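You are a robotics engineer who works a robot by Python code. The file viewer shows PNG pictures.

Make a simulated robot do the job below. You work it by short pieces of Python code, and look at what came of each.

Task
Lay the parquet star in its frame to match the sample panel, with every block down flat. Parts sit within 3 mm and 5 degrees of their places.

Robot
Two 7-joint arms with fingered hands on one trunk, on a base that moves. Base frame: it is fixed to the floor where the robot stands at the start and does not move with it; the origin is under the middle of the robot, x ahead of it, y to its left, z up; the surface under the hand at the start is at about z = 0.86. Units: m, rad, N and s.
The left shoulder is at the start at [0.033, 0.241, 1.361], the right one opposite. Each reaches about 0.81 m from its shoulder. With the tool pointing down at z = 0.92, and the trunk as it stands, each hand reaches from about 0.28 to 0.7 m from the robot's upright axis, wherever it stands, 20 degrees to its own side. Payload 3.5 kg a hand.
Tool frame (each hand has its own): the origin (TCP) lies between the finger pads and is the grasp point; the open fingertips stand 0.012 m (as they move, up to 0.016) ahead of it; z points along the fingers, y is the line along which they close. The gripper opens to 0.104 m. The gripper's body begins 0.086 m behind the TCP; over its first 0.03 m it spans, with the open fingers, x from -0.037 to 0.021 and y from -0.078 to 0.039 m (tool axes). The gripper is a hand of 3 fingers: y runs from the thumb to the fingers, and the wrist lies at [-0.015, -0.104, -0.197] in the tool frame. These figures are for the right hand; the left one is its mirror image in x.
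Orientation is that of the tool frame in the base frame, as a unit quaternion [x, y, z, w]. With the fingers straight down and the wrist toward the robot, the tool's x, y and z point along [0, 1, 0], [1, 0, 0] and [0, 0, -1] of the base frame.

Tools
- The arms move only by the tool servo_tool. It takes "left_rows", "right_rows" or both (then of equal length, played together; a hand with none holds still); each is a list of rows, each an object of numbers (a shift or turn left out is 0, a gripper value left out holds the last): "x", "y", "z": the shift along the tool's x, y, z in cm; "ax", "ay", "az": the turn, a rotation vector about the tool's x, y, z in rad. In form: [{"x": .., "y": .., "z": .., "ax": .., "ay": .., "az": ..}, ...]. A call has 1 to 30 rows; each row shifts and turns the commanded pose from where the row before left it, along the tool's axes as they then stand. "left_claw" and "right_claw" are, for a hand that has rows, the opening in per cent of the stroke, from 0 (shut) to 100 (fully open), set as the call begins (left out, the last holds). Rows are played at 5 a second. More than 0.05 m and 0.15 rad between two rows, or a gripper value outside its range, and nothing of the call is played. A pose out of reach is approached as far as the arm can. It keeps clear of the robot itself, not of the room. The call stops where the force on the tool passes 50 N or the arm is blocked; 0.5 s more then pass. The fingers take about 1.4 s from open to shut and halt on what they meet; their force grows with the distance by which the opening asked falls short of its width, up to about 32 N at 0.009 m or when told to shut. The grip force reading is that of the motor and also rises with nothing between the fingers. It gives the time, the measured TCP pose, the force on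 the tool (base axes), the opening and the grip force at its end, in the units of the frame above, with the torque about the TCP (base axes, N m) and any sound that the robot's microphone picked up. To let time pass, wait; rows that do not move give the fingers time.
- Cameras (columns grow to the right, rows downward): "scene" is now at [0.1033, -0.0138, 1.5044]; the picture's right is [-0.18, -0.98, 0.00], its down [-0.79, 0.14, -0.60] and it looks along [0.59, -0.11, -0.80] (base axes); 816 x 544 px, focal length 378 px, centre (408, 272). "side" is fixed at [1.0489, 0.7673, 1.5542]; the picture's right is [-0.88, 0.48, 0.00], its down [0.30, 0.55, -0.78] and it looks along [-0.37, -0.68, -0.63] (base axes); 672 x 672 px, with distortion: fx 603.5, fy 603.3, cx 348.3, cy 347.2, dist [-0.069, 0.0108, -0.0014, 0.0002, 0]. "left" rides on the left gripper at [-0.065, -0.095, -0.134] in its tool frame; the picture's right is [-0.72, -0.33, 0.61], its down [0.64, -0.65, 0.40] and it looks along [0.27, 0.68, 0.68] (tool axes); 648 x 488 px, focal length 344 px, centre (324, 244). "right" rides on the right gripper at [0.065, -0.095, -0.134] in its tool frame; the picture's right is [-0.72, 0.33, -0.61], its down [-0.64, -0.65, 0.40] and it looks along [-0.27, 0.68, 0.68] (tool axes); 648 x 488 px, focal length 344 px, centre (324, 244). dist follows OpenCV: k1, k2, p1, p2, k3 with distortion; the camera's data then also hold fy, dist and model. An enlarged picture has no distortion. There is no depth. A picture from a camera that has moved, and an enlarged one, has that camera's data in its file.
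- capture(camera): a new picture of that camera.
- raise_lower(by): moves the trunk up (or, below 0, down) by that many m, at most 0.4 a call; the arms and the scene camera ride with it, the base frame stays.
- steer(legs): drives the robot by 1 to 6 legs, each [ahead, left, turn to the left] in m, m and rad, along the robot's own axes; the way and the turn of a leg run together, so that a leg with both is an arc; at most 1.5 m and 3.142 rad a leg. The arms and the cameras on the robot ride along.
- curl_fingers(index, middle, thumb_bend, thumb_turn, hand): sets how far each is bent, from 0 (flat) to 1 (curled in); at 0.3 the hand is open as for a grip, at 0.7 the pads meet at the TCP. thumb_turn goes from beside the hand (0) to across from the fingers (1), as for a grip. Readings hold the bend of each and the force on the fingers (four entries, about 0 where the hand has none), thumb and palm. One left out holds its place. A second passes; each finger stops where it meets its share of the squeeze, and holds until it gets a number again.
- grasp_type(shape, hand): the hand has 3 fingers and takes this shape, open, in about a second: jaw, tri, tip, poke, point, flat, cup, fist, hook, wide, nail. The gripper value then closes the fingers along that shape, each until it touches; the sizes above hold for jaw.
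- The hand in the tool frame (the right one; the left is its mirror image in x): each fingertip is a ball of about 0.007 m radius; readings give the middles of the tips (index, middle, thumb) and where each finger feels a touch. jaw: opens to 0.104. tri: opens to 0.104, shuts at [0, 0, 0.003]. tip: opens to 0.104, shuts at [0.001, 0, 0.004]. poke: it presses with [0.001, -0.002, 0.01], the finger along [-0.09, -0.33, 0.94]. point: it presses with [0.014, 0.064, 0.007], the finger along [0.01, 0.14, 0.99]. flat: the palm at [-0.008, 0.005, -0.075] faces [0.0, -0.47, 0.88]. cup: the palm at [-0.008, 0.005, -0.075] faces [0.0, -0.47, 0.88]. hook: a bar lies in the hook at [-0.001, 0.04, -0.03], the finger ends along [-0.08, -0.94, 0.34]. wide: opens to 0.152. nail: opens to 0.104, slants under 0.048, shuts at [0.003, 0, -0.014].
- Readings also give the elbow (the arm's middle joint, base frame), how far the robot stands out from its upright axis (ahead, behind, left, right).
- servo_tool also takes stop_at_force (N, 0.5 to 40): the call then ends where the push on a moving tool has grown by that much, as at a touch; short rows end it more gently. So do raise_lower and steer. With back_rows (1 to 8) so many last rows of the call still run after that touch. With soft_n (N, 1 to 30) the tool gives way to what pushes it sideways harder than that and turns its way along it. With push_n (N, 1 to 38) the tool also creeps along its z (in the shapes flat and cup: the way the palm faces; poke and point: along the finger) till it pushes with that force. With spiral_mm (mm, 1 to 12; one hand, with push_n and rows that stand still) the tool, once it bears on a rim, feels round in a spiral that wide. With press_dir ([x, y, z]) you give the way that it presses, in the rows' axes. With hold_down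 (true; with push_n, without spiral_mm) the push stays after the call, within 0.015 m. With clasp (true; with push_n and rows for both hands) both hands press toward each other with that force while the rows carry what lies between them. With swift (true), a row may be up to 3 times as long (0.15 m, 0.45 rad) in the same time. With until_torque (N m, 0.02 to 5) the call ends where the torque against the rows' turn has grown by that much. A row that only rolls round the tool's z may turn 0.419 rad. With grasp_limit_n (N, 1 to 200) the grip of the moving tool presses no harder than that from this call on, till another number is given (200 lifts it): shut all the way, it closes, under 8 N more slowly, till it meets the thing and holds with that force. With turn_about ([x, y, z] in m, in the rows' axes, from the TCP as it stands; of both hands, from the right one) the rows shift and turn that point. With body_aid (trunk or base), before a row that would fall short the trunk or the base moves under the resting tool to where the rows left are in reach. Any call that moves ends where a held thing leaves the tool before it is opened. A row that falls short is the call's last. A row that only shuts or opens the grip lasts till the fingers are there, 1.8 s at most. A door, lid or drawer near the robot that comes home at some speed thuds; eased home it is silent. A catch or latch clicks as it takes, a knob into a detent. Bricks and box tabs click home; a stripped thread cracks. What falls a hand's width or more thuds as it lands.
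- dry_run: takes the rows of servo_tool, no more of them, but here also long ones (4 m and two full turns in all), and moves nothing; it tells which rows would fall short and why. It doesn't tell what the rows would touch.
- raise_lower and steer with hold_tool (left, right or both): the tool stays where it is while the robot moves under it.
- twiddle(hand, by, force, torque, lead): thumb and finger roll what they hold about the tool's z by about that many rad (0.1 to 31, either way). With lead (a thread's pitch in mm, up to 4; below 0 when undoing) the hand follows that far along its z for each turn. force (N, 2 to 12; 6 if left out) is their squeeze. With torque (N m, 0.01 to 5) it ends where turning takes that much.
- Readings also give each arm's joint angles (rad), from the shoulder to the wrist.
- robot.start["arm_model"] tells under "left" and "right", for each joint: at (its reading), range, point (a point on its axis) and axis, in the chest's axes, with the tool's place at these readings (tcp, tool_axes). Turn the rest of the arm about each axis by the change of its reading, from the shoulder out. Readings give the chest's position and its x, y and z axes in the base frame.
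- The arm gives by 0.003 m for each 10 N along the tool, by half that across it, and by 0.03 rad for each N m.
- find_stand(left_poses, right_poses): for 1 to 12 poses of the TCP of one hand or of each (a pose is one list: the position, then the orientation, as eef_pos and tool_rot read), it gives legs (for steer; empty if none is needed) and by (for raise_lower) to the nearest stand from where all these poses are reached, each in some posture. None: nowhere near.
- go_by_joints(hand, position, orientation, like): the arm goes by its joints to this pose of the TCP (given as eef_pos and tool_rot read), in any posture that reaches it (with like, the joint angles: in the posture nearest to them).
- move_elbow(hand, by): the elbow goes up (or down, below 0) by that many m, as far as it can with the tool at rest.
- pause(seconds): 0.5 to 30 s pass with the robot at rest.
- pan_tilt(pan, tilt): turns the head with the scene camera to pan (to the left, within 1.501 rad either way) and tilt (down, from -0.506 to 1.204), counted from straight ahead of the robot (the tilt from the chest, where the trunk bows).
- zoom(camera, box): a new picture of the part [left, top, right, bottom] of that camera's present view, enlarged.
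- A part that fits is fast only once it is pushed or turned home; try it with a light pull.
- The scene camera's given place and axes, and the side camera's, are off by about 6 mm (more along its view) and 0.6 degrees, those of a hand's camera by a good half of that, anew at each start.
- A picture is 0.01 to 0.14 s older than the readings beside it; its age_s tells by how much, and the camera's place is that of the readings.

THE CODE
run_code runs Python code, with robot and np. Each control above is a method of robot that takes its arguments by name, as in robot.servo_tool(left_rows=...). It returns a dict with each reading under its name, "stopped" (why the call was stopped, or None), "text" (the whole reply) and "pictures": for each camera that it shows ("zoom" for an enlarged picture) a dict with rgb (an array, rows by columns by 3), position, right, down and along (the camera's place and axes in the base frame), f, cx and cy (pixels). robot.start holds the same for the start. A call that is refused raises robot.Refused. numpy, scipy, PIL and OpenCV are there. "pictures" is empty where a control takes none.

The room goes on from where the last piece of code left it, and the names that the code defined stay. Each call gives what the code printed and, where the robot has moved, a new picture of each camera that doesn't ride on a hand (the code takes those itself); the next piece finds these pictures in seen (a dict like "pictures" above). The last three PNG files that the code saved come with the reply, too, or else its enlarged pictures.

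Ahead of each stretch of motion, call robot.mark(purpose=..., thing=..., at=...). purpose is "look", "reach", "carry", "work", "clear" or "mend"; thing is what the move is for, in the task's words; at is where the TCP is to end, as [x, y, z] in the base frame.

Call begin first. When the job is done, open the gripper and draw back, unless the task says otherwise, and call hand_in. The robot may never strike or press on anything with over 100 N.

Request:
begin()

```text
The code runs in /workdir/runs/start0.
time: 0.0
left_eef_pos: [0.4475, 0.3246, 1.1589]
left_tool_rot: [0.707, 0.707, 0.0, 0.0]
left_contact_force: [0.1, 0.1, 0.3]
left_torque: [0.02, 0.02, 0.01]
left_finger_gap: 0.1037
left_grasp_force: 0.0
left_shape: jaw
left_bend: [0.3, 0.3, 0.3, 0.97]
left_finger forces: [0.0, 0.0, 0.0, 0.0, 0.0, 0.0]
left_fingertips: [[-0.0057, 0.0583, 0.0037], [0.0115, 0.0585, 0.0039], [-0.0009, -0.0595, 0.0025]]
left_joint angles: [0.489, 0.709, -0.058, 2.161, 0.696, -1.796, 0.422]
left_elbow: [0.1598, 0.4351, 1.163]
right_eef_pos: [0.4025, -0.0765, 1.1119]
right_tool_rot: [0.707, 0.707, 0.0, 0.0]
right_contact_force: [0.5, -0.2, 0.4]
right_torque: [0.01, -0.02, -0.03]
right_finger_gap: 0.1035
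right_grasp_force: 0.0
right_shape: jaw
right_bend: [0.3, 0.3, 0.3, 0.97]
right_finger forces: [0.0, 0.1, 0.0, 0.1, 0.0, 0.0]
right_fingertips: [[0.006, 0.0583, 0.0031], [-0.011, 0.0591, 0.0037], [-0.0004, -0.0585, 0.0023]]
right_joint angles: [0.382, -0.11, -0.52, 2.229, -0.265, -2.002, 0.365]
right_elbow: [0.1588, -0.1919, 1.0887]
trunk travel left (down, up): [-0.456, 0.298]
robot x, y, heading: [-0.0006, -0.0005, -0.001]
stands out: [0.523, 0.24, 0.51, 0.299]
chest position: [0.0135, -0.001, 1.3612]
chest axes: [[0.9993, 0.0, -0.0368], [0.0, 1.0, 0.0], [0.0368, 0.0, 0.9993]]
head pan, tilt: [-0.18, 0.929]
at 0 s; pictures: scene, side
```

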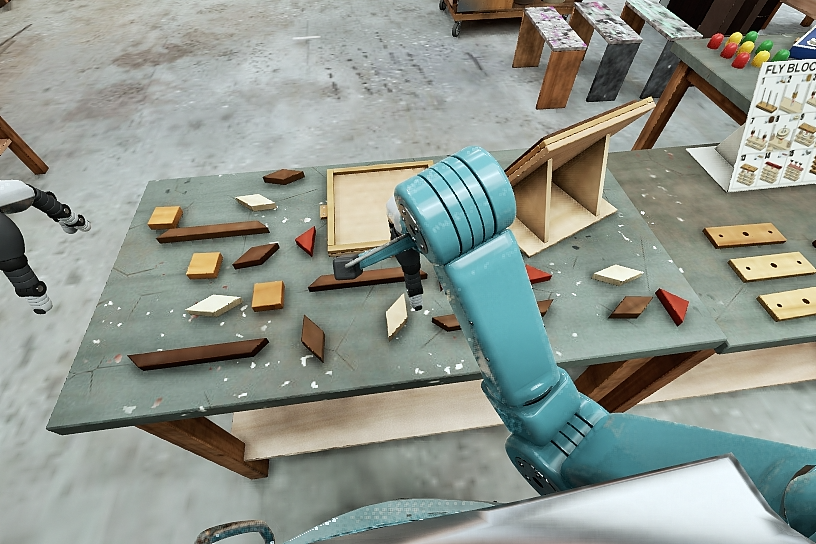

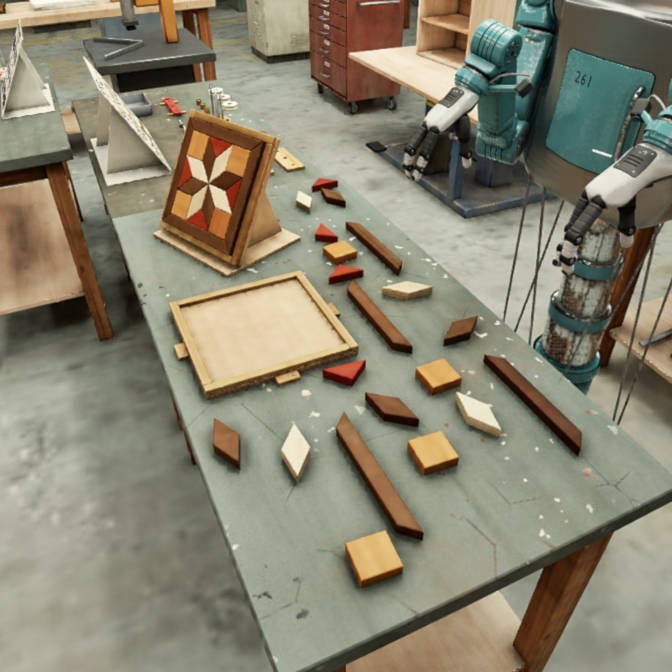

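```python
from PIL import Image
import json
print(robot.start.keys())
print(robot.start['text'][:200] if 'text' in robot.start else '')
for k,v in robot.start['pictures'].items():
    print(k,{a:(b if a!='rgb' else b.shape) for a,b in v.items()})
print(robot.start['arm_model'])
z1=robot.zoom(camera='side',box=[140,100,300,280])
print(z1['text'])
print({a:(b if a!='rgb' else b.shape) for a,b in z1['pictures']['zoom'].items()})
z2=robot.zoom(camera='side',box=[160,240,380,420])
```

```text
dict_keys(['stopped', 'text', 'time', 'left_eef_pos', 'left_tool_rot', 'left_contact_force', 'left_torque', 'left_finger_gap', 'left_grasp_force', 'left_shape', 'left_bend', 'left_finger forces', 'left_fingertips', 'left_joint angles', 'left_elbow', 'right_eef_pos', 'right_tool_rot', 'right_contact_force', 'right_torque', 'right_finger_gap', 'right_grasp_force', 'right_shape', 'right_bend', 'right_finger forces', 'right_fingertips', 'right_joint angles', 'right_elbow', 'trunk travel left (down, up)', 'robot x, y, heading', 'stands out', 'chest position', 'chest axes', 'head pan, tilt', 'pictures', 'arm_model'])
time: 0.0
left_eef_pos: [0.4475, 0.3246, 1.1589]
left_tool_rot: [0.707, 0.707, 0.0, 0.0]
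left_contact_force: [0.1, 0.1, 0.3]
left_torque: [0.02, 0.02, 0.01]
left_finger_gap: 0.1037
left_grasp_force: 0
scene {'position': array([ 0.1033, -0.0138,  1.5044]), 'right': array([-0.1781, -0.984 ,  0.    ]), 'down': array([-0.788 ,  0.1426, -0.5989]), 'along': array([ 0.5893, -0.1066, -0.8008]), 'f': 377.7, 'cx': 408.0, 'cy': 272.0, 'age_s': 0.031, 'rgb': (544, 816, 3)}
right {'position': array([ 0.3075, -0.0125,  1.2455]), 'right': array([ 0.326 , -0.7194,  0.6132]), 'down': array([-0.6527, -0.6406, -0.4045]), 'along': array([ 0.6839, -0.2683, -0.6784]), 'f': 343.6, 'cx': 324.0, 'cy': 244.0, 'age_s': 0.023, 'rgb': (488, 648, 3)}
left {'position': array([0.353 , 0.2606, 1.2917]), 'right': array([-0.3243, -0.7202, -0.6135]), 'down': array([-0.6534,  0.6394, -0.4053]), 'along': array([ 0.6841,  0.2693, -0.6778]), 'f': 343.6, 'cx': 324.0, 'cy': 244.0, 'age_s': 0.052, 'rgb': (488, 648, 3)}
side {'position': array([1.0489, 0.7673, 1.5542]), 'right': array([-0.8791,  0.4767,  0.    ]), 'down': array([ 0.3   ,  0.5531, -0.7772]), 'along': array([-0.3705, -0.6832, -0.6292]), 'f': 603.5, 'cx': 348.3, 'cy': 347.2, 'fy': 603.3, 'dist': array([-0.069 ,  0.0108, -0.0014,  0.0002,  0.    ]), 'model': 'radial', 'age_s': 0.077, 'rgb': (672, 672, 3)}
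{'left': {'at': [0.48817, 0.70808, -0.05829, 2.16107, 0.69726, -1.79647, 0.4215], 'range': [[-1.15192, 2.96706], [-0.40143, 2.56563], [-2.56563, 2.56563], [0.03491, 2.51327], [-2.86234, 2.86234], [-2.00713, 2.00713], [-3.00197, 3.00197]], 'point': [[0.02, 0.1735, 0.0], [0.02, 0.2405, 0.0], [0.0522, 0.2994, -0.0607], [0.1533, 0.4354, -0.1898], [0.2251, 0.4147, -0.1335], [0.329, 0.3392, 0.0056], [0.3637, 0.3392, -0.0371]], 'axis': [[0.0, -1.0, 0.0], [0.8832, 0.0, 0.469], [-0.3563, -0.6504, 0.6708], [0.2531, -0.7583, -0.6008], [-0.549, 0.3988, -0.7346], [-0.3175, -0.9125, -0.2581], [-0.6308, -0.0001, 0.7759]], 'slides': [False, False, False, False, False, False, False], 'tcp': [0.4406, 0.3241, -0.1877], 'tool_axes': [[-0.0001, 1.0, 0.0], [0.9993, 0.0001, 0.0368], [0.0368, 0.0, -0.9993]]}, 'right': {'at': [0.38275, -0.1103, -0.52046, 2.22791, -0.26512, -2.00277, 0.3646], 'range': [[-1.15192, 2.96706], [-0.40143, 2.56563], [-2.56563, 2.56563], [0.03491, 2.51327], [-2.86234, 2.86234], [-2.00713, 2.00713], [-3.00197, 3.00197]], 'point': [[0.02, -0.1735, 0.0], [0.02, -0.2405, 0.0], [0.0536, -0.2306, -0.0834], [0.1545, -0.1931, -0.2673], [0.2118, -0.1531, -0.2051], [0.2865, -0.0917, -0.0423], [0.3211, -0.0917, -0.085]], 'axis': [[0.0, -1.0, 0.0], [-0.9276, 0.0, -0.3735], [0.3712, 0.1101, -0.922], [0.497, -0.8623, 0.0971], [0.3942, 0.3241, 0.86], [0.2771, -0.9341, 0.225], [0.6307, 0.0002, -0.776]], 'slides': [False, False, False, False, False, False, False], 'tcp': [0.3981, -0.0766, -0.2356], 'tool_axes': [[-0.0004, 1.0, -0.0001], [0.9993, 0.0004, 0.0367], [0.0367, 0.0, -0.9993]]}}
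3.64 times; it has an f, cx and cy of its own
{'position': array([1.0489, 0.7673, 1.5542]), 'right': array([-0.8791,  0.4767,  0.    ]), 'down': array([ 0.3   ,  0.5531, -0.7772]), 'along': array([-0.3705, -0.6832, -0.6292]), 'f': 2198.6, 'cx': 810.7, 'cy': 916.9, 'age_s': 0.077, 'rgb': (672, 672, 3)}
at 0 s; pictures: 002_zoom.png, 003_zoom.png
```

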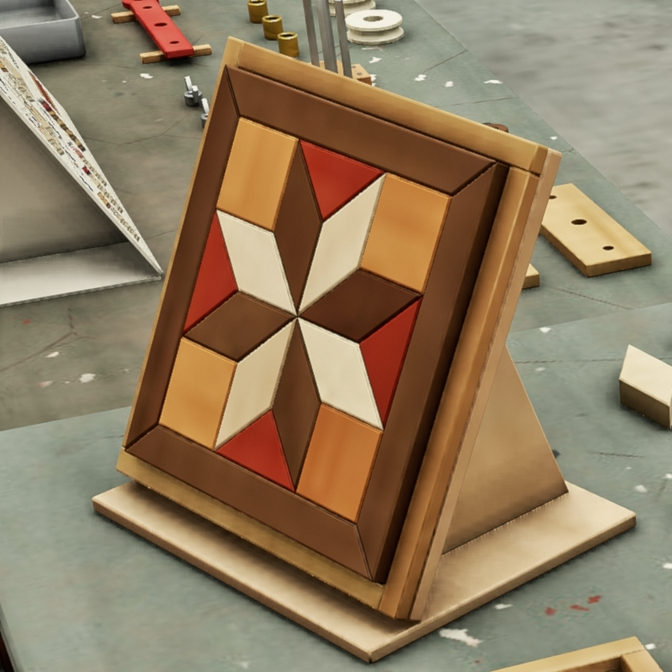

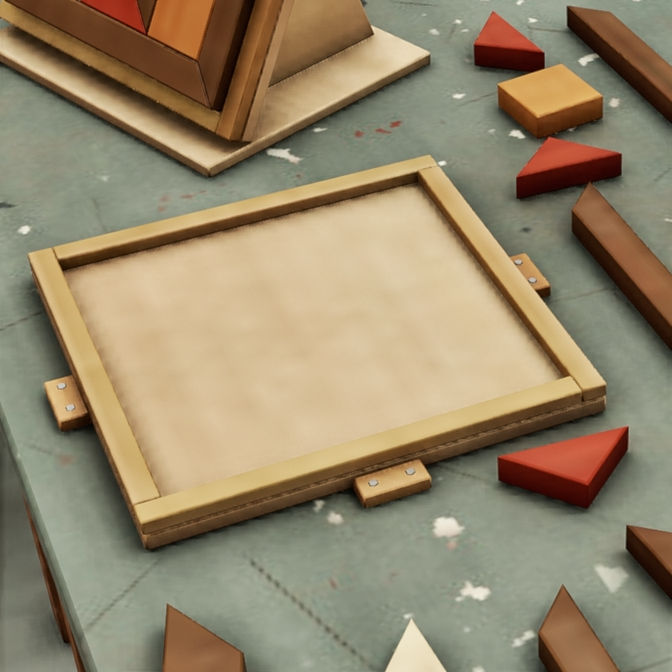

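```python
import cv2, os
def save(p,name):
    Image.fromarray(p['rgb']).save(name)
S0=robot.start['pictures']
save(S0['left'],'l0.png'); save(S0['right'],'r0.png')
z=robot.zoom(camera='side',box=[280,160,440,320])
save(z['pictures']['zoom'],'z.png')
print(os.getcwd(), os.listdir('.'))
```

```text
/workdir/runs/start0 ['now.json', '.link', '.new', '.mark', '.shown', 'l0.png', 'z.png', 'printed.txt', 'pics', 'r0.png']
at 0 s; pictures: l0.png, r0.png, z.png
```

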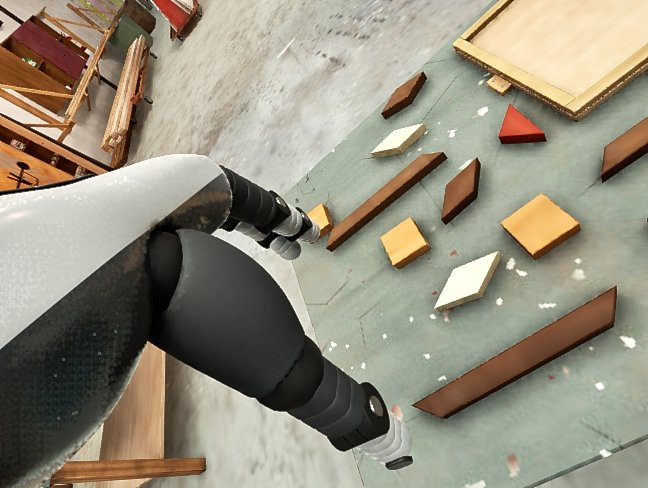

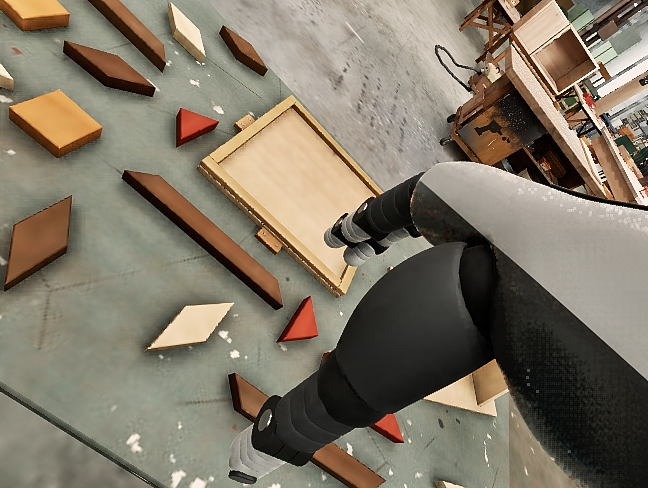

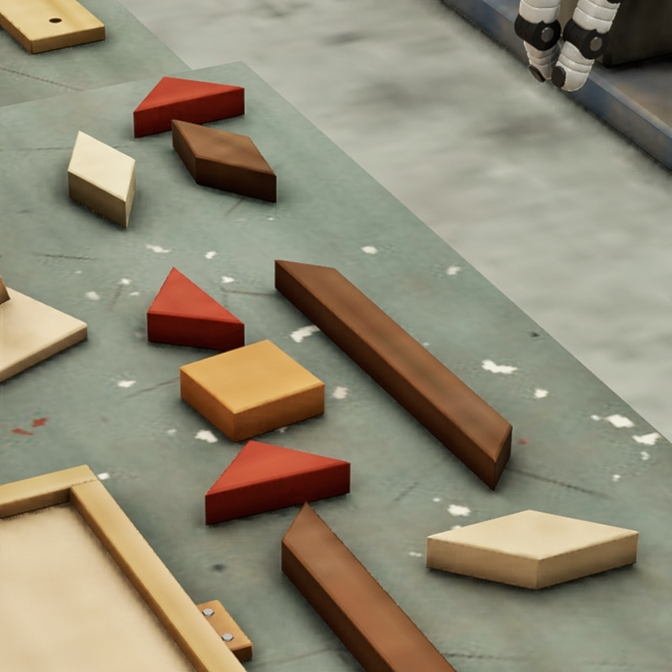

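```python
import time, pickle
t=time.time()
Z0={}
Z0['side']=[robot.zoom(camera='side',box=b)['pictures']['zoom'] for b in ([160,240,380,460],[200,380,400,580],[330,320,600,590],[280,160,440,320],[330,250,500,420])]
print(time.time()-t)
save(Z0['side'][1],'a.png');save(Z0['side'][2],'b.png');save(Z0['side'][4],'c.png')
```

```text
8.808667182922363
at 0 s; pictures: a.png, b.png, c.png
```

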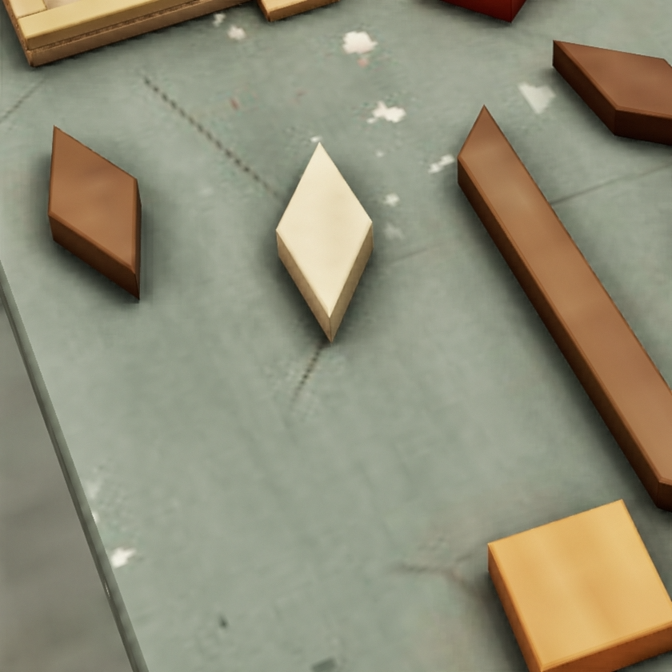

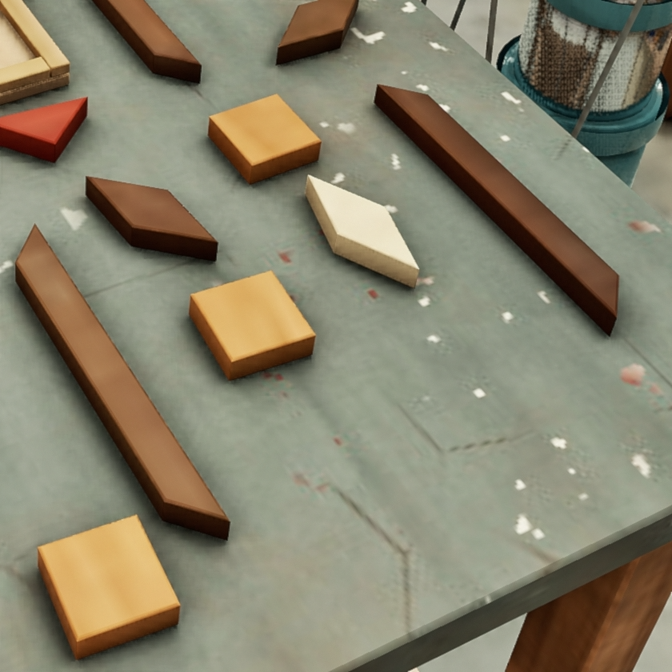

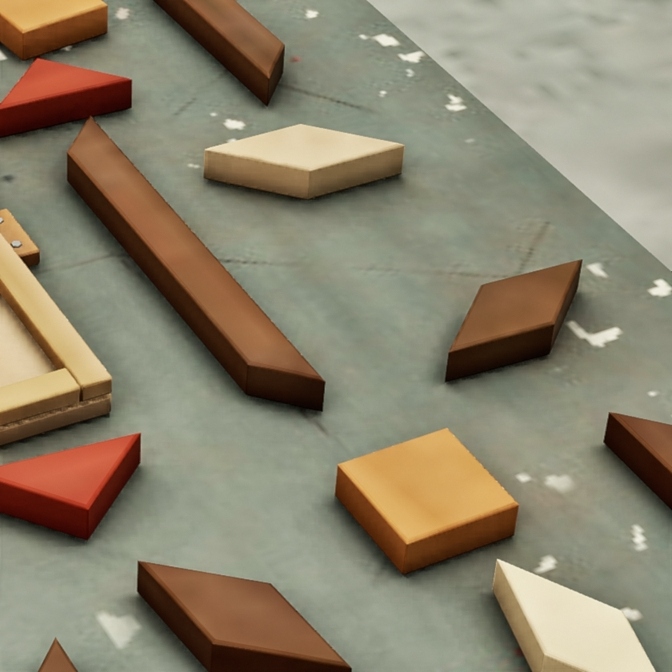

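```python
lib = r'''
import numpy as np, cv2
from PIL import Image
from scipy.spatial.transform import Rotation as Rot
from scipy.ndimage import map_coordinates, gaussian_filter
from scipy.optimize import least_squares
def camR(p):
    R=np.array([p['right'],p['down'],p['along']],float)
    u,s,vt=np.linalg.svd(R); return u@vt
def proj(p,X):
    X=np.asarray(X,float)
    c=(X-np.asarray(p['position']))@camR(p).T
    x=c[...,0]/c[...,2]; y=c[...,1]/c[...,2]
    if 'dist' in p:
        k1,k2,p1,p2,k3=p['dist']; r2=x*x+y*y; g=1+k1*r2+k2*r2*r2+k3*r2**3
        x,y=x*g+2*p1*x*y+p2*(r2+2*x*x), y*g+p1*(r2+2*y*y)+2*p2*x*y
    return np.stack([p['f']*x+p['cx'],p.get('fy',p['f'])*y+p['cy']],-1)
def ray(p,uv):
    uv=np.asarray(uv,float)
    x=(uv[...,0]-p['cx'])/p['f']; y=(uv[...,1]-p['cy'])/p.get('fy',p['f'])
    if 'dist' in p:
        k1,k2,p1,p2,k3=p['dist']; x0,y0=x,y
        for _ in range(10):
            r2=x*x+y*y; g=1+k1*r2+k2*r2*r2+k3*r2**3
            x,y=(x0-2*p1*x*y-p2*(r2+2*x*x))/g,(y0-p1*(r2+2*y*y)-2*p2*x*y)/g
    return np.stack([x,y,np.ones_like(x)],-1)@camR(p)
def back(p,uv,z):
    d=ray(p,uv); o=np.asarray(p['position'])
    return o+d*((z-o[2])/d[...,2])[...,None]
def plan(p,z,x0,x1,y0,y1,res=0.001):
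    xs=np.arange(x1,x0,-res); ys=np.arange(y1,y0,-res)
    X,Y=np.meshgrid(xs,ys,indexing='ij')
    P=np.stack([X,Y,np.full_like(X,z)],-1)
    uv=proj(p,P).astype(np.float32)
    beh=((P-p['position'])@np.asarray(p['along']))<0.01
    uv[beh]=-10
    return cv2.remap(p['rgb'],uv[...,0],uv[...,1],cv2.INTER_CUBIC)
def sv(a,name):
    if isinstance(a,dict): a=a['rgb']
    Image.fromarray(np.ascontiguousarray(a)).save(name)
'''
open('lib1.py','w').write(lib); exec(lib)
def grid(im,x1,y1,res,step=0.1):
    im=im.copy()
    for x in np.arange(0,1.2,step):
        r=int(round((x1-x)/res))
        if 0<=r<im.shape[0]: cv2.line(im,(0,r),(im.shape[1],r),(0,0,255),1); cv2.putText(im,'%.2f'%x,(2,r-2),0,0.4,(0,0,255))
    for y in np.arange(-1,1.2,step):
        c=int(round((y1-y)/res))
        if 0<=c<im.shape[1]: cv2.line(im,(c,0),(c,im.shape[0]),(0,0,255),1); cv2.putText(im,'%.2f'%y,(c+2,12),0,0.4,(0,0,255))
    return im
for k in ['scene','side']:
    sv(grid(plan(S0[k],0.876,0.25,0.95,-0.65,0.6),0.95,0.6,0.001),k+'_plan.png')
```

```text
at 0 s; pictures: scene_plan.png, side_plan.png
```

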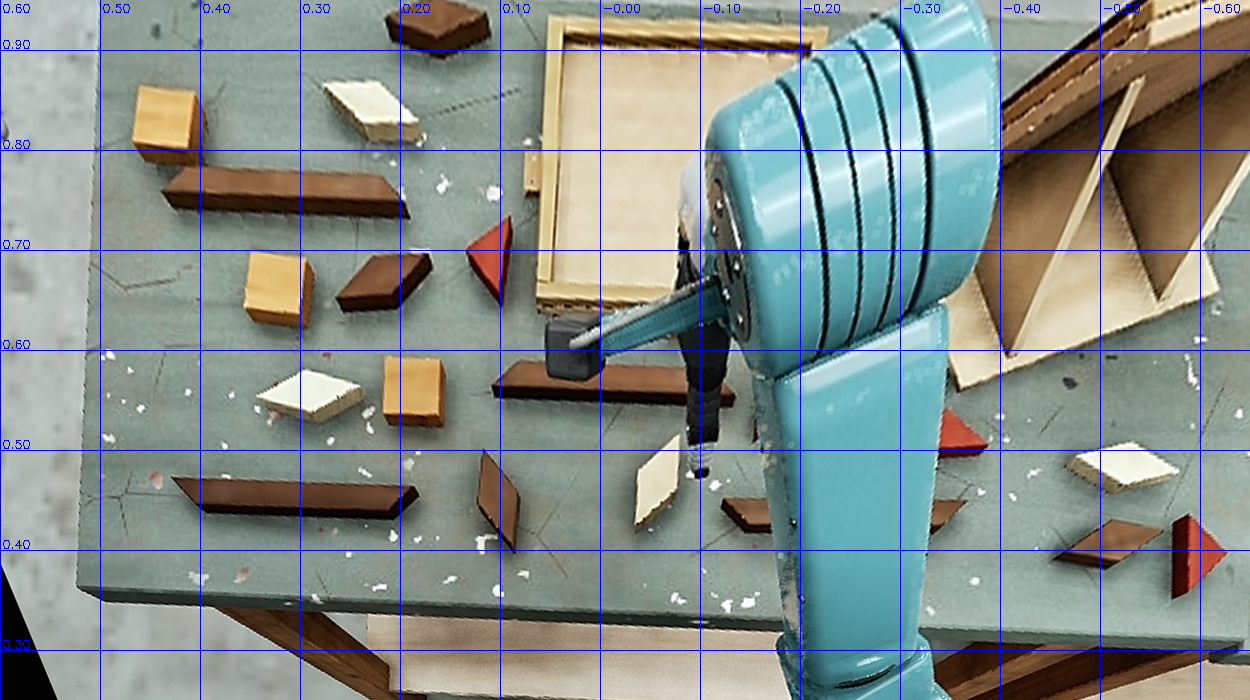

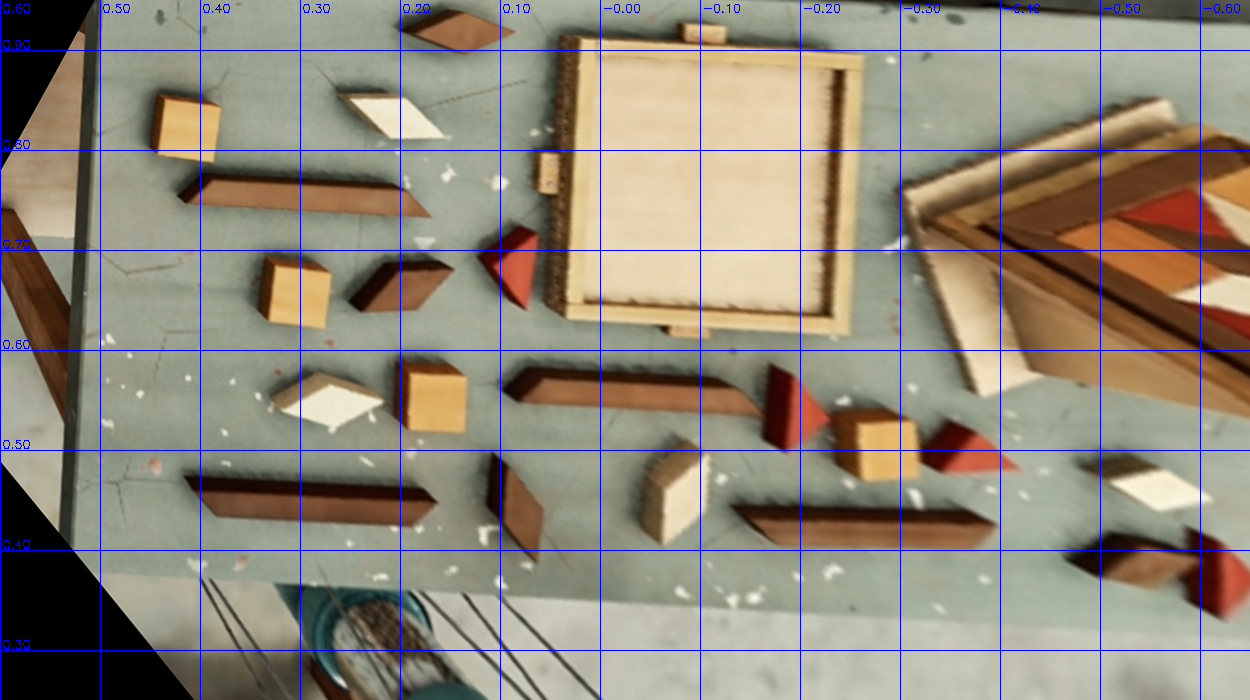

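```python
def zoom(cam,box):
    r=robot.zoom(camera=cam,box=[int(round(b)) for b in box]); p=r['pictures']['zoom']; p['cam']=cam; p['box']=box; return p
V0=[]
t=time.time()
for b in ([120,160,324,296],[110,250,314,386],[250,140,454,276],[280,250,484,386],[500,230,704,366]):
    V0.append(zoom('scene',b))
for b in ([160,255,370,465],[200,400,360,560],[320,380,480,540],[320,490,450,620],[440,330,600,490],[280,160,420,300],[330,260,490,420]):
    V0.append(zoom('side',b))
for b in ([300,50,516,212],[432,0,648,162],[360,150,600,330],[400,270,640,450]):
    V0.append(zoom('left',b))
for b in ([0,0,240,180],[170,80,410,260],[0,150,240,330],[120,240,360,420],[210,326,426,488]):
    V0.append(zoom('right',b))
print(time.time()-t)
for v in V0: print(v['cam'],v['rgb'].shape,v['f'],v['cx'],v['cy'],v['position'])
pickle.dump(V0,open('V0.pkl','wb'))
sv(V0[2],'a.png');sv(V0[13],'b.png');sv(V0[17],'c.png')
```

```text
26.48316764831543
scene (544, 816, 3) 1510.9 1152.0 448.0 [ 0.1033 -0.0138  1.5044]
scene (544, 816, 3) 1510.9 1192.0 88.0 [ 0.1033 -0.0138  1.5044]
scene (544, 816, 3) 1510.9 632.0 528.0 [ 0.1033 -0.0138  1.5044]
scene (544, 816, 3) 1510.9 512.0 88.0 [ 0.1033 -0.0138  1.5044]
scene (544, 816, 3) 1510.9 -368.0 168.0 [ 0.1033 -0.0138  1.5044]
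side (672, 672, 3) 1912.5 602.9 294.2 [1.0489 0.7673 1.5542]
side (672, 672, 3) 2485.0 621.3 -217.7 [1.0489 0.7673 1.5542]
side (672, 672, 3) 2496.9 119.4 -135.8 [1.0489 0.7673 1.5542]
side (672, 672, 3) 3019.4 149.3 -718.6 [1.0489 0.7673 1.5542]
side (672, 672, 3) 2473.1 -376.7 73.3 [1.0489 0.7673 1.5542]
side (672, 672, 3) 2871.1 327.8 896.5 [1.0489 0.7673 1.5542]
side (672, 672, 3) 2522.5 76.6 365.8 [1.0489 0.7673 1.5542]
left (488, 648, 3) 1030.9 72.0 583.0 [0.353  0.2606 1.2917]
left (488, 648, 3) 1030.9 -324.0 732.0 [0.353  0.2606 1.2917]
left (488, 648, 3) 927.9 -97.2 254.8 [0.353  0.2606 1.2917]
left (488, 648, 3) 927.9 -205.2 -69.2 [0.353  0.2606 1.2917]
right (488, 648, 3) 927.9 874.8 658.8 [ 0.3075 -0.0125  1.2455]
right (488, 648, 3) 927.9 415.8 443.8 [ 0.3075 -0.0125  1.2455]
right (488, 648, 3) 927.9 874.8 254.8 [ 0.3075 -0.0125  1.2455]
right (488, 648, 3) 927.9 550.8 11.8 [ 0.3075 -0.0125  1.2455]
right (488, 648, 3) 1030.9 342.0 -244.0 [ 0.3075 -0.0125  1.2455]
at 0 s; pictures: a.png, b.png, c.png
```

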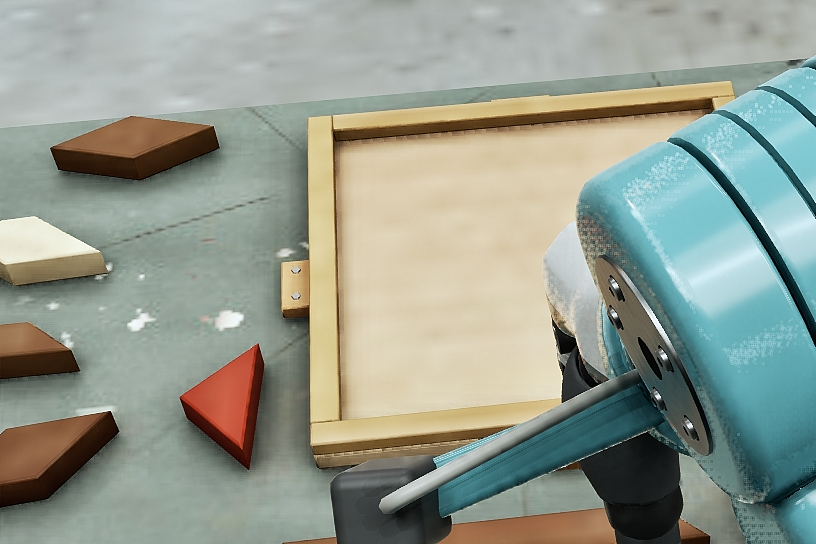

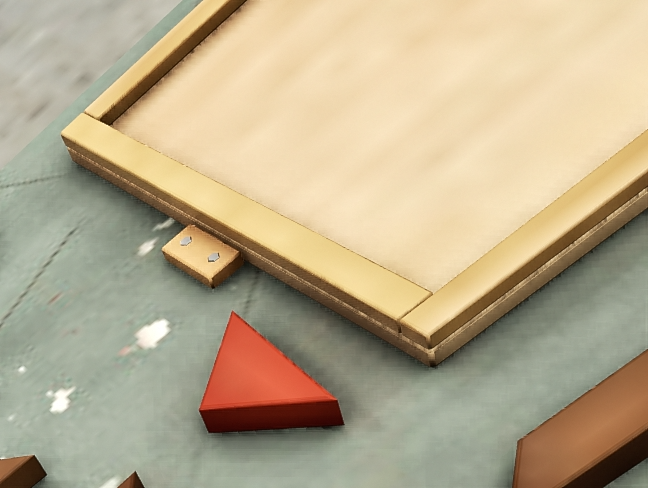

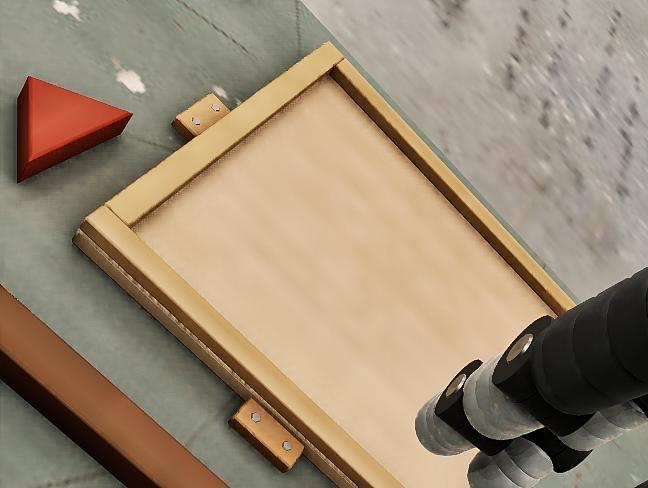

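```python
lib2 = r'''
c8,s8=np.cos(np.pi/8),np.sin(np.pi/8)
def shape(kind,G):
    if kind=='sq':
        a=G['a_sq']/2; return np.array([[a,a],[-a,a],[-a,-a],[a,-a]])
    if kind in('dk','lt'):
        a=G['a_di']; return np.array([[a*c8,0],[0,a*s8],[-a*c8,0],[0,-a*s8]])
    if kind=='tr':   # origin: centroid; apex along +y
        h=G['a_tr']/np.sqrt(2); return np.array([[h,-h/3],[0,2*h/3],[-h,-h/3]])
    if kind=='st':   # long side at -y
        L=G['L']/2; w=G['w']; return np.array([[L,-w/2],[L-w,w/2],[-L+w,w/2],[-L,-w/2]])
def R2(t): return np.array([[np.cos(t),-np.sin(t)],[np.sin(t),np.cos(t)]])
def poly(name,P):
    return shape(name[:2],P)@R2(P[name+'.t']).T+np.array([P[name+'.x'],P[name+'.y']])
def verts(name,P):
    if name=='fr':
        sq=np.array([[1,1],[-1,1],[-1,-1],[1,-1.]]); R=R2(P['fr.t']); c=np.array([P['fr.x'],P['fr.y']])
        o=(sq*P['fo']/2)@R.T+c; i=(sq*P['fi']/2)@R.T+c
        f=lambda q,z:np.c_[q,np.full(4,z)]
        return np.vstack([f(o,P['z0']+P['hr']),f(o,P['z0']),f(i,P['z0']+P['hr']),f(i,P['z0']+P['hf'])])
    q=poly(name,P); n=len(q)
    zb=P['z0']+(P['hf'] if P.get(name+'.in',0) else 0)+P.get(name+'.dz',0)
    return np.vstack([np.c_[q,np.full(n,zb+P['h'])],np.c_[q,np.full(n,zb)]])
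def corr(v,P):
    k=v['cam']; R=camR(v)
    dr=np.array([P[k+'.r%d'%i] for i in range(3)]); dt=np.array([P[k+'.p%d'%i] for i in range(3)])
    g=v.get('grp')
    if g is not None and g+'.r0' in P:
        dr=dr+np.array([P[g+'.r%d'%i] for i in range(3)]); dt=dt+np.array([P[g+'.p%d'%i] for i in range(3)])
    Rn=Rot.from_rotvec(dr).as_matrix()@R
    w=dict(v); w['position']=np.asarray(v['position'])+dt@R; w['right'],w['down'],w['along']=Rn
    w['cx']=v['cx']-0.5; w['cy']=v['cy']-0.5
    return w
'''
open('lib2.py','w').write(lib2); exec(lib2)
sidepk=dict(sqA=[(162,96),(220,102),(214,162),(156,155)],dkA=[(403,31),(460,10),(515,32),(460,52)],ltA=[(347,98),(405,99),(445,137),(388,136)],
stA=[(190,203),(214,182),(408,192),(431,217)],sqB=[(274,263),(331,268),(325,327),(269,322)],dkB=[(360,310),(398,270),(455,268),(416,309)],
trA=[(536,230),(492,266),(527,309)],ltB=[(282,408),(333,383),(384,402),(333,428)],sqC=[(409,372),(466,374),(465,432),(408,430)],
stB=[(517,402),(542,380),(736,391),(763,416)],stC=[(196,492),(437,501),(415,525),(218,517)],dkC=[(505,466),(543,505),(538,562),(500,520)],
ltC=[(709,453),(706,508),(663,545),(662,490)],trB=[(790,370),(830,415),(792,451)],sqD=[(862,422),(918,422),(919,479),(862,480)],
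trC=[(975,430),(1018,468),(940,473)],stD=[(757,521),(997,524),(975,548),(778,546)],ltD=[(1114,482),(1168,474),(1213,499),(1160,510)],
dkD=[(1100,570),(1150,552),(1200,560),(1147,586)],trD=[(1226,540),(1260,585),(1222,617)])
scenepk=dict(sqA=[(141,85),(199,91),(191,151),(133,146)],ltA=[(322,82),(381,83),(421,122),(363,121)],stA=[(163,191),(186,167),(387,176),(409,201)],
sqB=[(250,252),(307,257),(301,315),(245,311)],dkB=[(336,298),(374,256),(431,253),(393,295)],trA=[(510,216),(467,252),(501,296)],
ltB=[(257,396),(310,370),(361,387),(310,412)],sqC=[(385,357),(442,359),(441,417),(384,415)],stC=[(172,477),(418,487),(396,510),(198,501)],
dkC=[(484,450),(518,495),(513,545),(478,498)],ltC=[(680,434),(679,492),(636,528),(637,471)],ltD=[(1078,455),(1135,442),(1181,472),(1126,487)],
dkD=[(1060,553),(1110,518),(1165,528),(1112,558)],trD=[(1190,512),(1228,552),(1190,592)])
for k in S0: S0[k]['cam']=k
def pl2uv(cam,pts):
    pts=np.array(pts,float); X=np.c_[0.95-pts[:,1]*.001,0.6-pts[:,0]*.001,np.full(len(pts),0.876)]
    return proj(S0[cam],X)
P=dict(a_sq=.056,a_di=.056,a_tr=.056,L=.24,w=.024,h=.018,z0=.868,hr=.02,hf=.008,fo=.276,fi=.244)
P.update({'fr.x':.772,'fr.y':-.09,'fr.t':-.05})
for c in ['scene','side','left','right']:
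    for i in range(3): P[c+'.r%d'%i]=0.;P[c+'.p%d'%i]=0.
names=list(sidepk)
pts=[]
for n in names:
    q=back(S0['side'],pl2uv('side',sidepk[n]),0.886)[:,:2]
    sh=shape(n[:2],P); best=None
    for t in np.radians(np.arange(-180,180,1.)):
        m=sh@R2(t).T; m=m-m.mean(0)+q.mean(0)
        d=np.linalg.norm(m[:,None]-q[None],axis=2); e=(d.min(0)**2).sum()
        if best is None or e<best[0]-1e-12: best=(e,t,d.argmin(0),q.mean(0)-(sh@R2(t).T).mean(0))
    P[n+'.t']=best[1];P[n+'.x'],P[n+'.y']=best[3]
    for j,uv in zip(best[2],pl2uv('side',sidepk[n])): pts.append((S0['side'],n,j,uv,1.5))
    if n in scenepk:
        for j,uv in zip(best[2],pl2uv('scene',scenepk[n])): pts.append((S0['scene'],n,j,uv,1.5))
zz=z2['pictures']['zoom']; zz['cam']='side'
for v,L in [(V0[2],{0:(309,118),1:(312,447),3:(732,82),8:(333,116)}),(V0[13],{0:(61,134),1:(430,345),5:(436,367)}),(V0[17],{0:(330,42),1:(84,219),5:(72,241)}),(zz,{3:(28,254),2:(431,156),1:(606,386),0:(140,525),4:(146,549),5:(606,411)})]:
    for j,uv in L.items():
        if j!=8: pts.append((v,'fr',j,np.array(uv,float),2.))
tv=verts('trA',P)[:3]; far=int(np.argmax(tv[:,0])); near=int(np.argmin(tv[:,0]))
for v,L in [(V0[2],[(258,344),(181,397),(243,443)]),(V0[13],[(232,312),(199,410),(338,401)]),(V0[17],[(133,114),(30,76),(28,164)]),(zz,[(498,457),(587,478),(629,427)])]:
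    for j,uv in zip([far,1,near],L): pts.append((v,'trA',j,np.array(uv,float),2.))
def priors(P):
    r=[]
    for c,s in [('scene',1),('side',1),('left',.6),('right',.6)]:
        r+= [P[c+'.r%d'%i]/(0.007*s) for i in range(3)]+[P[c+'.p%d'%i]/((0.004,0.004,0.007)[i]*s) for i in range(3)]
    return r
free=[k for k in P if k not in('hf','fi','h')]
def f(x):
    Q=dict(P);Q.update(zip(free,x)); cs={}; vs={}; r=[]
    for v,n,j,uv,s in pts:
        if id(v) not in cs: cs[id(v)]=corr(v,Q)
        if n not in vs: vs[n]=verts(n,Q)
        r+=list((proj(cs[id(v)],vs[n][j])-uv)/s)
    return np.array(r+priors(Q))
t=time.time()
s=least_squares(f,[P[k] for k in free],loss='soft_l1',x_scale=0.01,max_nfev=15)
P.update(zip(free,s.x)); print(time.time()-t,np.sqrt(np.mean(s.fun**2)))
print({k:round(float(v),4) for k,v in P.items()})
```

```text
14.162004947662354 0.5543254271970158
{'a_sq': 0.0575, 'a_di': 0.0554, 'a_tr': 0.0546, 'L': 0.24, 'w': 0.023, 'h': 0.018, 'z0': 0.8654, 'hr': 0.0191, 'hf': 0.008, 'fo': 0.2755, 'fi': 0.244, 'fr.x': 0.7687, 'fr.y': -0.0914, 'fr.t': -0.0558, 'scene.r0': 0.0046, 'scene.p0': 0.0054, 'scene.r1': -0.0038, 'scene.p1': -0.0004, 'scene.r2': -0.008, 'scene.p2': -0.0041, 'side.r0': 0.0048, 'side.p0': 0.0013, 'side.r1': -0.0009, 'side.p1': -0.001, 'side.r2': 0.0021, 'side.p2': -0.0022, 'left.r0': 0.0016, 'left.p0': 0.0012, 'left.r1': -0.0021, 'left.p1': 0.0016, 'left.r2': -0.0038, 'left.p2': 0.0018, 'right.r0': -0.0017, 'right.p0': 0.0005, 'right.r1': 0.0009, 'right.p1': -0.0027, 'right.r2': -0.0006, 'right.p2': 0.0014, 'sqA.t': -1.683, 'sqA.x': 0.8231, 'sqA.y': 0.4211, 'dkA.t': -1.5668, 'dkA.x': 0.92, 'dkA.y': 0.1548, 'ltA.t': -1.9551, 'ltA.x': 0.8347, 'ltA.y': 0.2161, 'stA.t': -1.6238, 'stA.x': 0.7546, 'stA.y': 0.3004, 'sqB.t': -1.6699, 'sqB.x': 0.6587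, 'sqB.y': 0.3118, 'dkB.t': -1.1451, 'dkB.x': 0.6649, 'dkB.y': 0.2056, 'trA.t': -0.145, 'trA.x': 0.6853, 'trA.y': 0.0973, 'ltB.t': -1.5192, 'ltB.x': 0.5506, 'ltB.y': 0.2793, 'sqC.t': -1.6033, 'sqC.x': 0.554, 'sqC.y': 0.1769, 'stB.t': -1.6251, 'stB.x': 0.5597, 'stB.y': -0.0216, 'stC.t': 1.5293, 'stC.x': 0.4487, 'stC.y': 0.2946, 'dkC.t': -2.8383, 'dkC.x': 0.4446, 'dkC.y': 0.0938, 'ltC.t': -0.444, 'ltC.x': 0.459, 'ltC.y': -0.0653, 'trB.t': 3.0996, 'trB.x': 0.5461, 'trB.y': -0.1821, 'sqD.t': -3.1365, 'sqD.x': 0.5083, 'sqD.y': -0.2662, 'trC.t': -1.5063, 'trC.x': 0.5026, 'trC.y': -0.3511, 'stD.t': 1.5558, 'stD.x': 0.4255, 'stD.y': -0.2533, 'ltD.t': -1.7469, 'ltD.x': 0.4703, 'ltD.y': -0.5314, 'dkD.t': -1.3965, 'dkD.x': 0.3966, 'dkD.y': -0.514, 'trD.t': 3.1282, 'trD.x': 0.3829, 'trD.y': -0.6025}
at 0 s; pictures: none, as the robot has not moved
```

```python
lib3 = r'''
def edges_of(name,P,campos):
    V=verts(name,P); E=[]
    if name=='fr':
        c=V[:4].mean(0)
        for i in range(4):
            j=(i+1)%4; m=(V[i]+V[j])/2; nrm=m-c; nrm[2]=0; nrm/=np.linalg.norm(nrm)
            E.append((i,j,1.)); E.append((8+i,8+j,1.))
            if (campos-m)@nrm>0.03: E.append((4+i,4+j,.3))
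            if (campos-V[8+i])@nrm<-0.03: E.append((12+i,12+j,.3))
        return V,E
    n=len(V)//2; vis=[]
    for i in range(n):
        j=(i+1)%n; d=V[j]-V[i]; nrm=np.array([d[1],-d[0],0]); nrm/=np.linalg.norm(nrm)
        u=campos-(V[i]+V[j])/2; vis.append(nrm@u/np.linalg.norm(u))
    for i in range(n):
        j=(i+1)%n
        E.append((i,j,1. if vis[i]<0 else (.5 if vis[i]>.15 else .2)))
        if vis[i]>0.15: E.append((n+i,n+j,.5))
        if vis[i]*vis[i-1]<0 and max(vis[i],vis[i-1])>.15: E.append((i,n+i,.7))
    return V,E
def occluded(X,o,prisms,skip):
    occ=np.zeros(len(X),bool); D=o-X; D/=np.linalg.norm(D,axis=1)[:,None]
    for nm,(N,d) in prisms.items():
        if nm==skip: continue
        num=d[None]-X@N.T; den=D@N.T
        with np.errstate(divide='ignore',invalid='ignore'): t=num/den
        tin=np.where(den<0,t,-1e9).max(1); tout=np.where(den>0,t,1e9).min(1)
        occ|=(tin<tout)&(tout>0.0015)
    return occ
def prism(q,zb,zt,grow=0.0):
    N=[];d=[]
    for i in range(len(q)):
        e=q[(i+1)%len(q)]-q[i]; n=np.array([e[1],-e[0],0]); n/=np.linalg.norm(n); N.append(n); d.append(n[:2]@q[i]+grow)
    N+=[[0,0,1],[0,0,-1]]; d+=[zt+grow,-zb]
    return np.array(N,float),np.array(d)
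def all_prisms(P,present):
    pr={}
    for n in present:
        V=verts(n,P)
        if n=='fr':
            for i in range(4):
                j=(i+1)%4; pr['fr%d'%i]=prism(V[[i,j,8+j,8+i],:2],P['z0'],P['z0']+P['hr']-0.0008,-0.0002)
        else:
            k=len(V)//2; pr[n]=prism(V[:k,:2],V[k,2],V[0,2],0.0)
    return pr
def robomask(v):
    if 'mask' in v: return v['mask']
    return None
def detect(v,P,objs,present,rng_mm,step_mm=3.,mingrad=4.):
    w=corr(v,P); o=w['position']; H,W=v['rgb'].shape[:2]
    if 'sm' not in v: v['sm']=gaussian_filter(np.sqrt(v['rgb'].astype(np.float32)/255)*255,(.7,.7,0))
    im=v['sm']; pr=all_prisms(P,present); out=[]
    for n in objs:
        V,E=edges_of(n,P,o)
        if ((V-o)@w['along']).min()<0.03: continue
        rec=[]
        for i,j,wt in E:
            Ln=np.linalg.norm(V[j]-V[i]); k=max(2,int((Ln-0.004)/step_mm*1000))
            m=min(0.3,0.0035/Ln); t=np.linspace(m,1-m,k); X=V[i]+t[:,None]*(V[j]-V[i])
            uv=proj(w,X); tg=proj(w,X+(V[j]-V[i])*1e-3)-uv; tg/=np.linalg.norm(tg,axis=1)[:,None]; nr=np.c_[-tg[:,1],tg[:,0]]
            sc=w['f']/((X-o)@w['along'])/1000
            rp=max(2.5,rng_mm*sc.mean())
            ok=(uv[:,0]>rp+3)&(uv[:,0]<W-rp-4)&(uv[:,1]>rp+3)&(uv[:,1]<H-rp-4)
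            if not ok.any(): continue
            ok&=~occluded(X,o,pr,n)
            if v.get('mask') is not None:
                ok&=~v['mask'][np.clip(uv[:,1].astype(int),0,H-1),np.clip(uv[:,0].astype(int),0,W-1)]
            if not ok.any(): continue
            t,uv,tg,nr,sc=t[ok],uv[ok],tg[ok],nr[ok],sc[ok]
            s=np.arange(-rp-1,rp+1.01,.5); a=np.linspace(-1,1,5)*max(1.,sc.mean())
            Q=uv[:,None,None]+s[None,:,None,None]*nr[:,None,None]+a[None,None,:,None]*tg[:,None,None]
            pf=np.stack([map_coordinates(im[...,c],[Q[...,1],Q[...,0]],order=1,mode='nearest').mean(2) for c in range(3)],-1)
            g=np.linalg.norm(pf[:,2:]-pf[:,:-2],axis=2); s2=s[1:-1]
            pk=np.zeros_like(g,bool); pk[:,1:-1]=(g[:,1:-1]>=g[:,:-2])&(g[:,1:-1]>g[:,2:])
            sco=np.where(pk,g*np.exp(-.5*(s2/(rp*.8))**2),0); b=sco.argmax(1); r=np.arange(len(b))
            good=(sco[r,b]>0)&(g[r,b]>mingrad); b=np.clip(b,1,len(s2)-2)
            y0,y1,y2=g[r,b-1],g[r,b],g[r,b+1]; off=s2[b]+.5*.5*(y0-y2)/np.minimum(y0-2*y1+y2,-1e-6)
            sig=np.sqrt(.35**2+(.25*sc)**2)/wt**.5*np.where(y1<8,1.5,1)
            for q in np.where(good)[0]: rec.append((i,j,t[q],*(uv[q]+off[q]*nr[q]),*nr[q],sig[q],sc[q]))
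        if len(rec)>=3: out.append((v,n,np.array(rec)))
    return out
def resid(w,V,A):
    i=A[:,0].astype(int); j=A[:,1].astype(int); X=V[i]+A[:,2:3]*(V[j]-V[i])
    return ((proj(w,X)-A[:,3:5])*A[:,5:7]).sum(1)/A[:,7]
GK={'sq':['a_sq','h','z0','hf'],'dk':['a_di','h','z0','hf'],'lt':['a_di','h','z0','hf'],'tr':['a_tr','h','z0','hf'],'st':['L','w','h','z0','hf'],'fr':['z0','hr','hf','fo','fi']}
def solve(P,meas,free,prior,iters=4,c=1.5):
    P=dict(P); idx={k:i for i,k in enumerate(free)}; N=len(free)
    for it in range(iters):
        Hs=np.zeros((N,N)); b=np.zeros(N); cc={}; vc={}; allr=[]
        for v,n,A in meas:
            if id(v) not in cc:
                ks=[k for g in (v['cam'],v.get('grp')) if g for k in [g+'.%s%d'%(a,i) for a in 'rp' for i in range(3)] if k in idx]
                cc[id(v)]=(corr(v,P),[(k,corr(v,{**P,k:P[k]+1e-5})) for k in ks])
            if n not in vc:
                ks=[k for k in GK[n[:2]]+[n+'.x',n+'.y',n+'.t',n+'.dz'] if k in idx]
                vc[n]=(verts(n,P),[(k,verts(n,{**P,k:P[k]+1e-5})) for k in ks])
            w,dw=cc[id(v)]; V,dV=vc[n]; r=resid(w,V,A); allr.append(r*A[:,7]/A[:,8])
            J=[(resid(w2,V,A)-r)/1e-5 for k,w2 in dw]+[(resid(w,V2,A)-r)/1e-5 for k,V2 in dV]
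            if not J: continue
            J=np.array(J).T; ii=[idx[k] for k,_ in dw+dV]
            wt=1/(1+(r/c)**2)*v.get('wt',1.)*0.2
            Hs[np.ix_(ii,ii)]+=J.T@(J*wt[:,None]); b[ii]+=J.T@(r*wt)
        for k in free:
            m,s=prior.get(k,(P[k],0.05 if k.endswith('.t') else 0.01))
            Hs[idx[k],idx[k]]+=1/s**2; b[idx[k]]+=(P[k]-m)/s**2
        dx=-np.linalg.solve(Hs,b)
        for k in free: P[k]+=dx[idx[k]]
    C=np.linalg.inv(Hs); allr=np.concatenate(allr)
    return P,dict(zip(free,np.sqrt(np.diag(C)))),(len(allr),float(np.median(np.abs(allr))))
CAMPRIOR={}
for c_,s_ in [('scene',1),('side',1),('left',.6),('right',.6)]:
    for i in range(3):
        CAMPRIOR[c_+'.r%d'%i]=(0,0.007*s_); CAMPRIOR[c_+'.p%d'%i]=(0,(0.004,0.004,0.007)[i]*s_)
def overlay(v,P,objs,meas=None,scale=1):
    im=cv2.resize(v['rgb'],None,fx=scale,fy=scale,interpolation=cv2.INTER_CUBIC); w=corr(v,P)
    T=lambda u:tuple(int(round(((x+.5)*scale-.5)*16)) for x in u)
    for n in objs:
        V,E=edges_of(n,P,w['position'])
        if ((V-w['position'])@w['along']).min()<0.03: continue
        uv=proj(w,V)
        if np.abs(uv).max()>2e4: continue
        for i,j,_ in E: cv2.line(im,T(uv[i]),T(uv[j]),(0,255,255),1,cv2.LINE_AA,4)
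    for vv,n,A in meas or []:
        if vv is v:
            for a in A: cv2.circle(im,T(a[3:5]),16,(255,0,255),-1,cv2.LINE_AA,4)
    return im
'''
open('lib3.py','w').write(lib3); exec(lib3)
ALL=names+['fr']
# masks for the robot in the start views
def addmask(v,polys,base):
    H,W=v['rgb'].shape[:2]; m=np.zeros((H,W),np.uint8)
    for pl in polys:
        uv=proj(v,base['position']+ray(base,np.array(pl,float)))
        cv2.fillPoly(m,[np.round(uv).astype(np.int32)],1)
    v['mask']=m>0
MS={'scene':[[(328,252),(384,238),(382,190),(470,140),(520,190),(565,380),(490,400),(430,265),(426,315),(405,315),(398,268),(360,284),(332,284)]],
'left':[[(0,190),(200,148),(325,220),(325,265),(310,330),(420,440),(410,475),(0,488)]],
'right':[[(320,230),(430,160),(648,200),(648,488),(500,370),(390,420),(260,488),(222,488),(226,430),(345,320),(340,265)]],'side':[]}
for v in V0: addmask(v,MS[v['cam']],S0[v['cam']])
free=list(P)
t=time.time()
for rng in (3,2,1.5,1):
    meas=[m for v in V0 for m in detect(v,P,ALL,ALL,rng)]
    P,sd,st=solve(P,meas,free,CAMPRIOR)
    print(rng,st,time.time()-t)
print({k:(round(float(P[k]),4),round(float(sd[k]),4)) for k in free[:38]})
sv(overlay(V0[5],P,ALL,meas,1.5),'a.png');sv(overlay(V0[14],P,ALL,meas,1.5),'b.png');sv(overlay(V0[17],P,ALL,meas,1.5),'c.png')
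```

```text
3 (12979, 0.11850506817188172) 6.239660978317261
2 (13171, 0.10176278644561529) 12.061934471130371
1.5 (13216, 0.1007770598305906) 17.112294673919678
1 (13246, 0.09900376882360591) 22.318562269210815
{'a_sq': (0.0555, 0.0002), 'a_di': (0.0553, 0.0002), 'a_tr': (0.055, 0.0002), 'L': (0.2416, 0.0009), 'w': (0.0254, 0.0001), 'h': (0.0178, 0.0001), 'z0': (0.865, 0.0022), 'hr': (0.0199, 0.0001), 'hf': (0.0078, 0.0001), 'fo': (0.2747, 0.001), 'fi': (0.2437, 0.0009), 'fr.x': (0.7681, 0.0018), 'fr.y': (-0.0906, 0.0015), 'fr.t': (-0.0538, 0.002), 'scene.r0': (0.0053, 0.0003), 'scene.p0': (0.0074, 0.0016), 'scene.r1': (-0.0019, 0.0012), 'scene.p1': (-0.0001, 0.0014), 'scene.r2': (-0.0079, 0.0016), 'scene.p2': (-0.0011, 0.0025), 'side.r0': (0.0042, 0.0002), 'side.p0': (0.0028, 0.0022), 'side.r1': (0.0001, 0.0015), 'side.p1': (0.0006, 0.002), 'side.r2': (0.0012, 0.0013), 'side.p2': (0.002, 0.0036), 'left.r0': (0.0025, 0.0013), 'left.p0': (0.0002, 0.0015), 'left.r1': (-0.0034, 0.001), 'left.p1': (0.0023, 0.0014), 'left.r2': (-0.0069, 0.0014), 'left.p2': (0.0002, 0.0018), 'right.r0': (0.0002, 0.0012), 'right.p0': (0.0012, 0.0014), 'right.r1': (0.0032, 0.0009), 'right.p1': (-0.003, 0.0014), 'right.r2': (-0.0009, 0.0014), 'right.p2': (0.0029, 0.0019)}
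at 0 s; pictures: a.png, b.png, c.png
```

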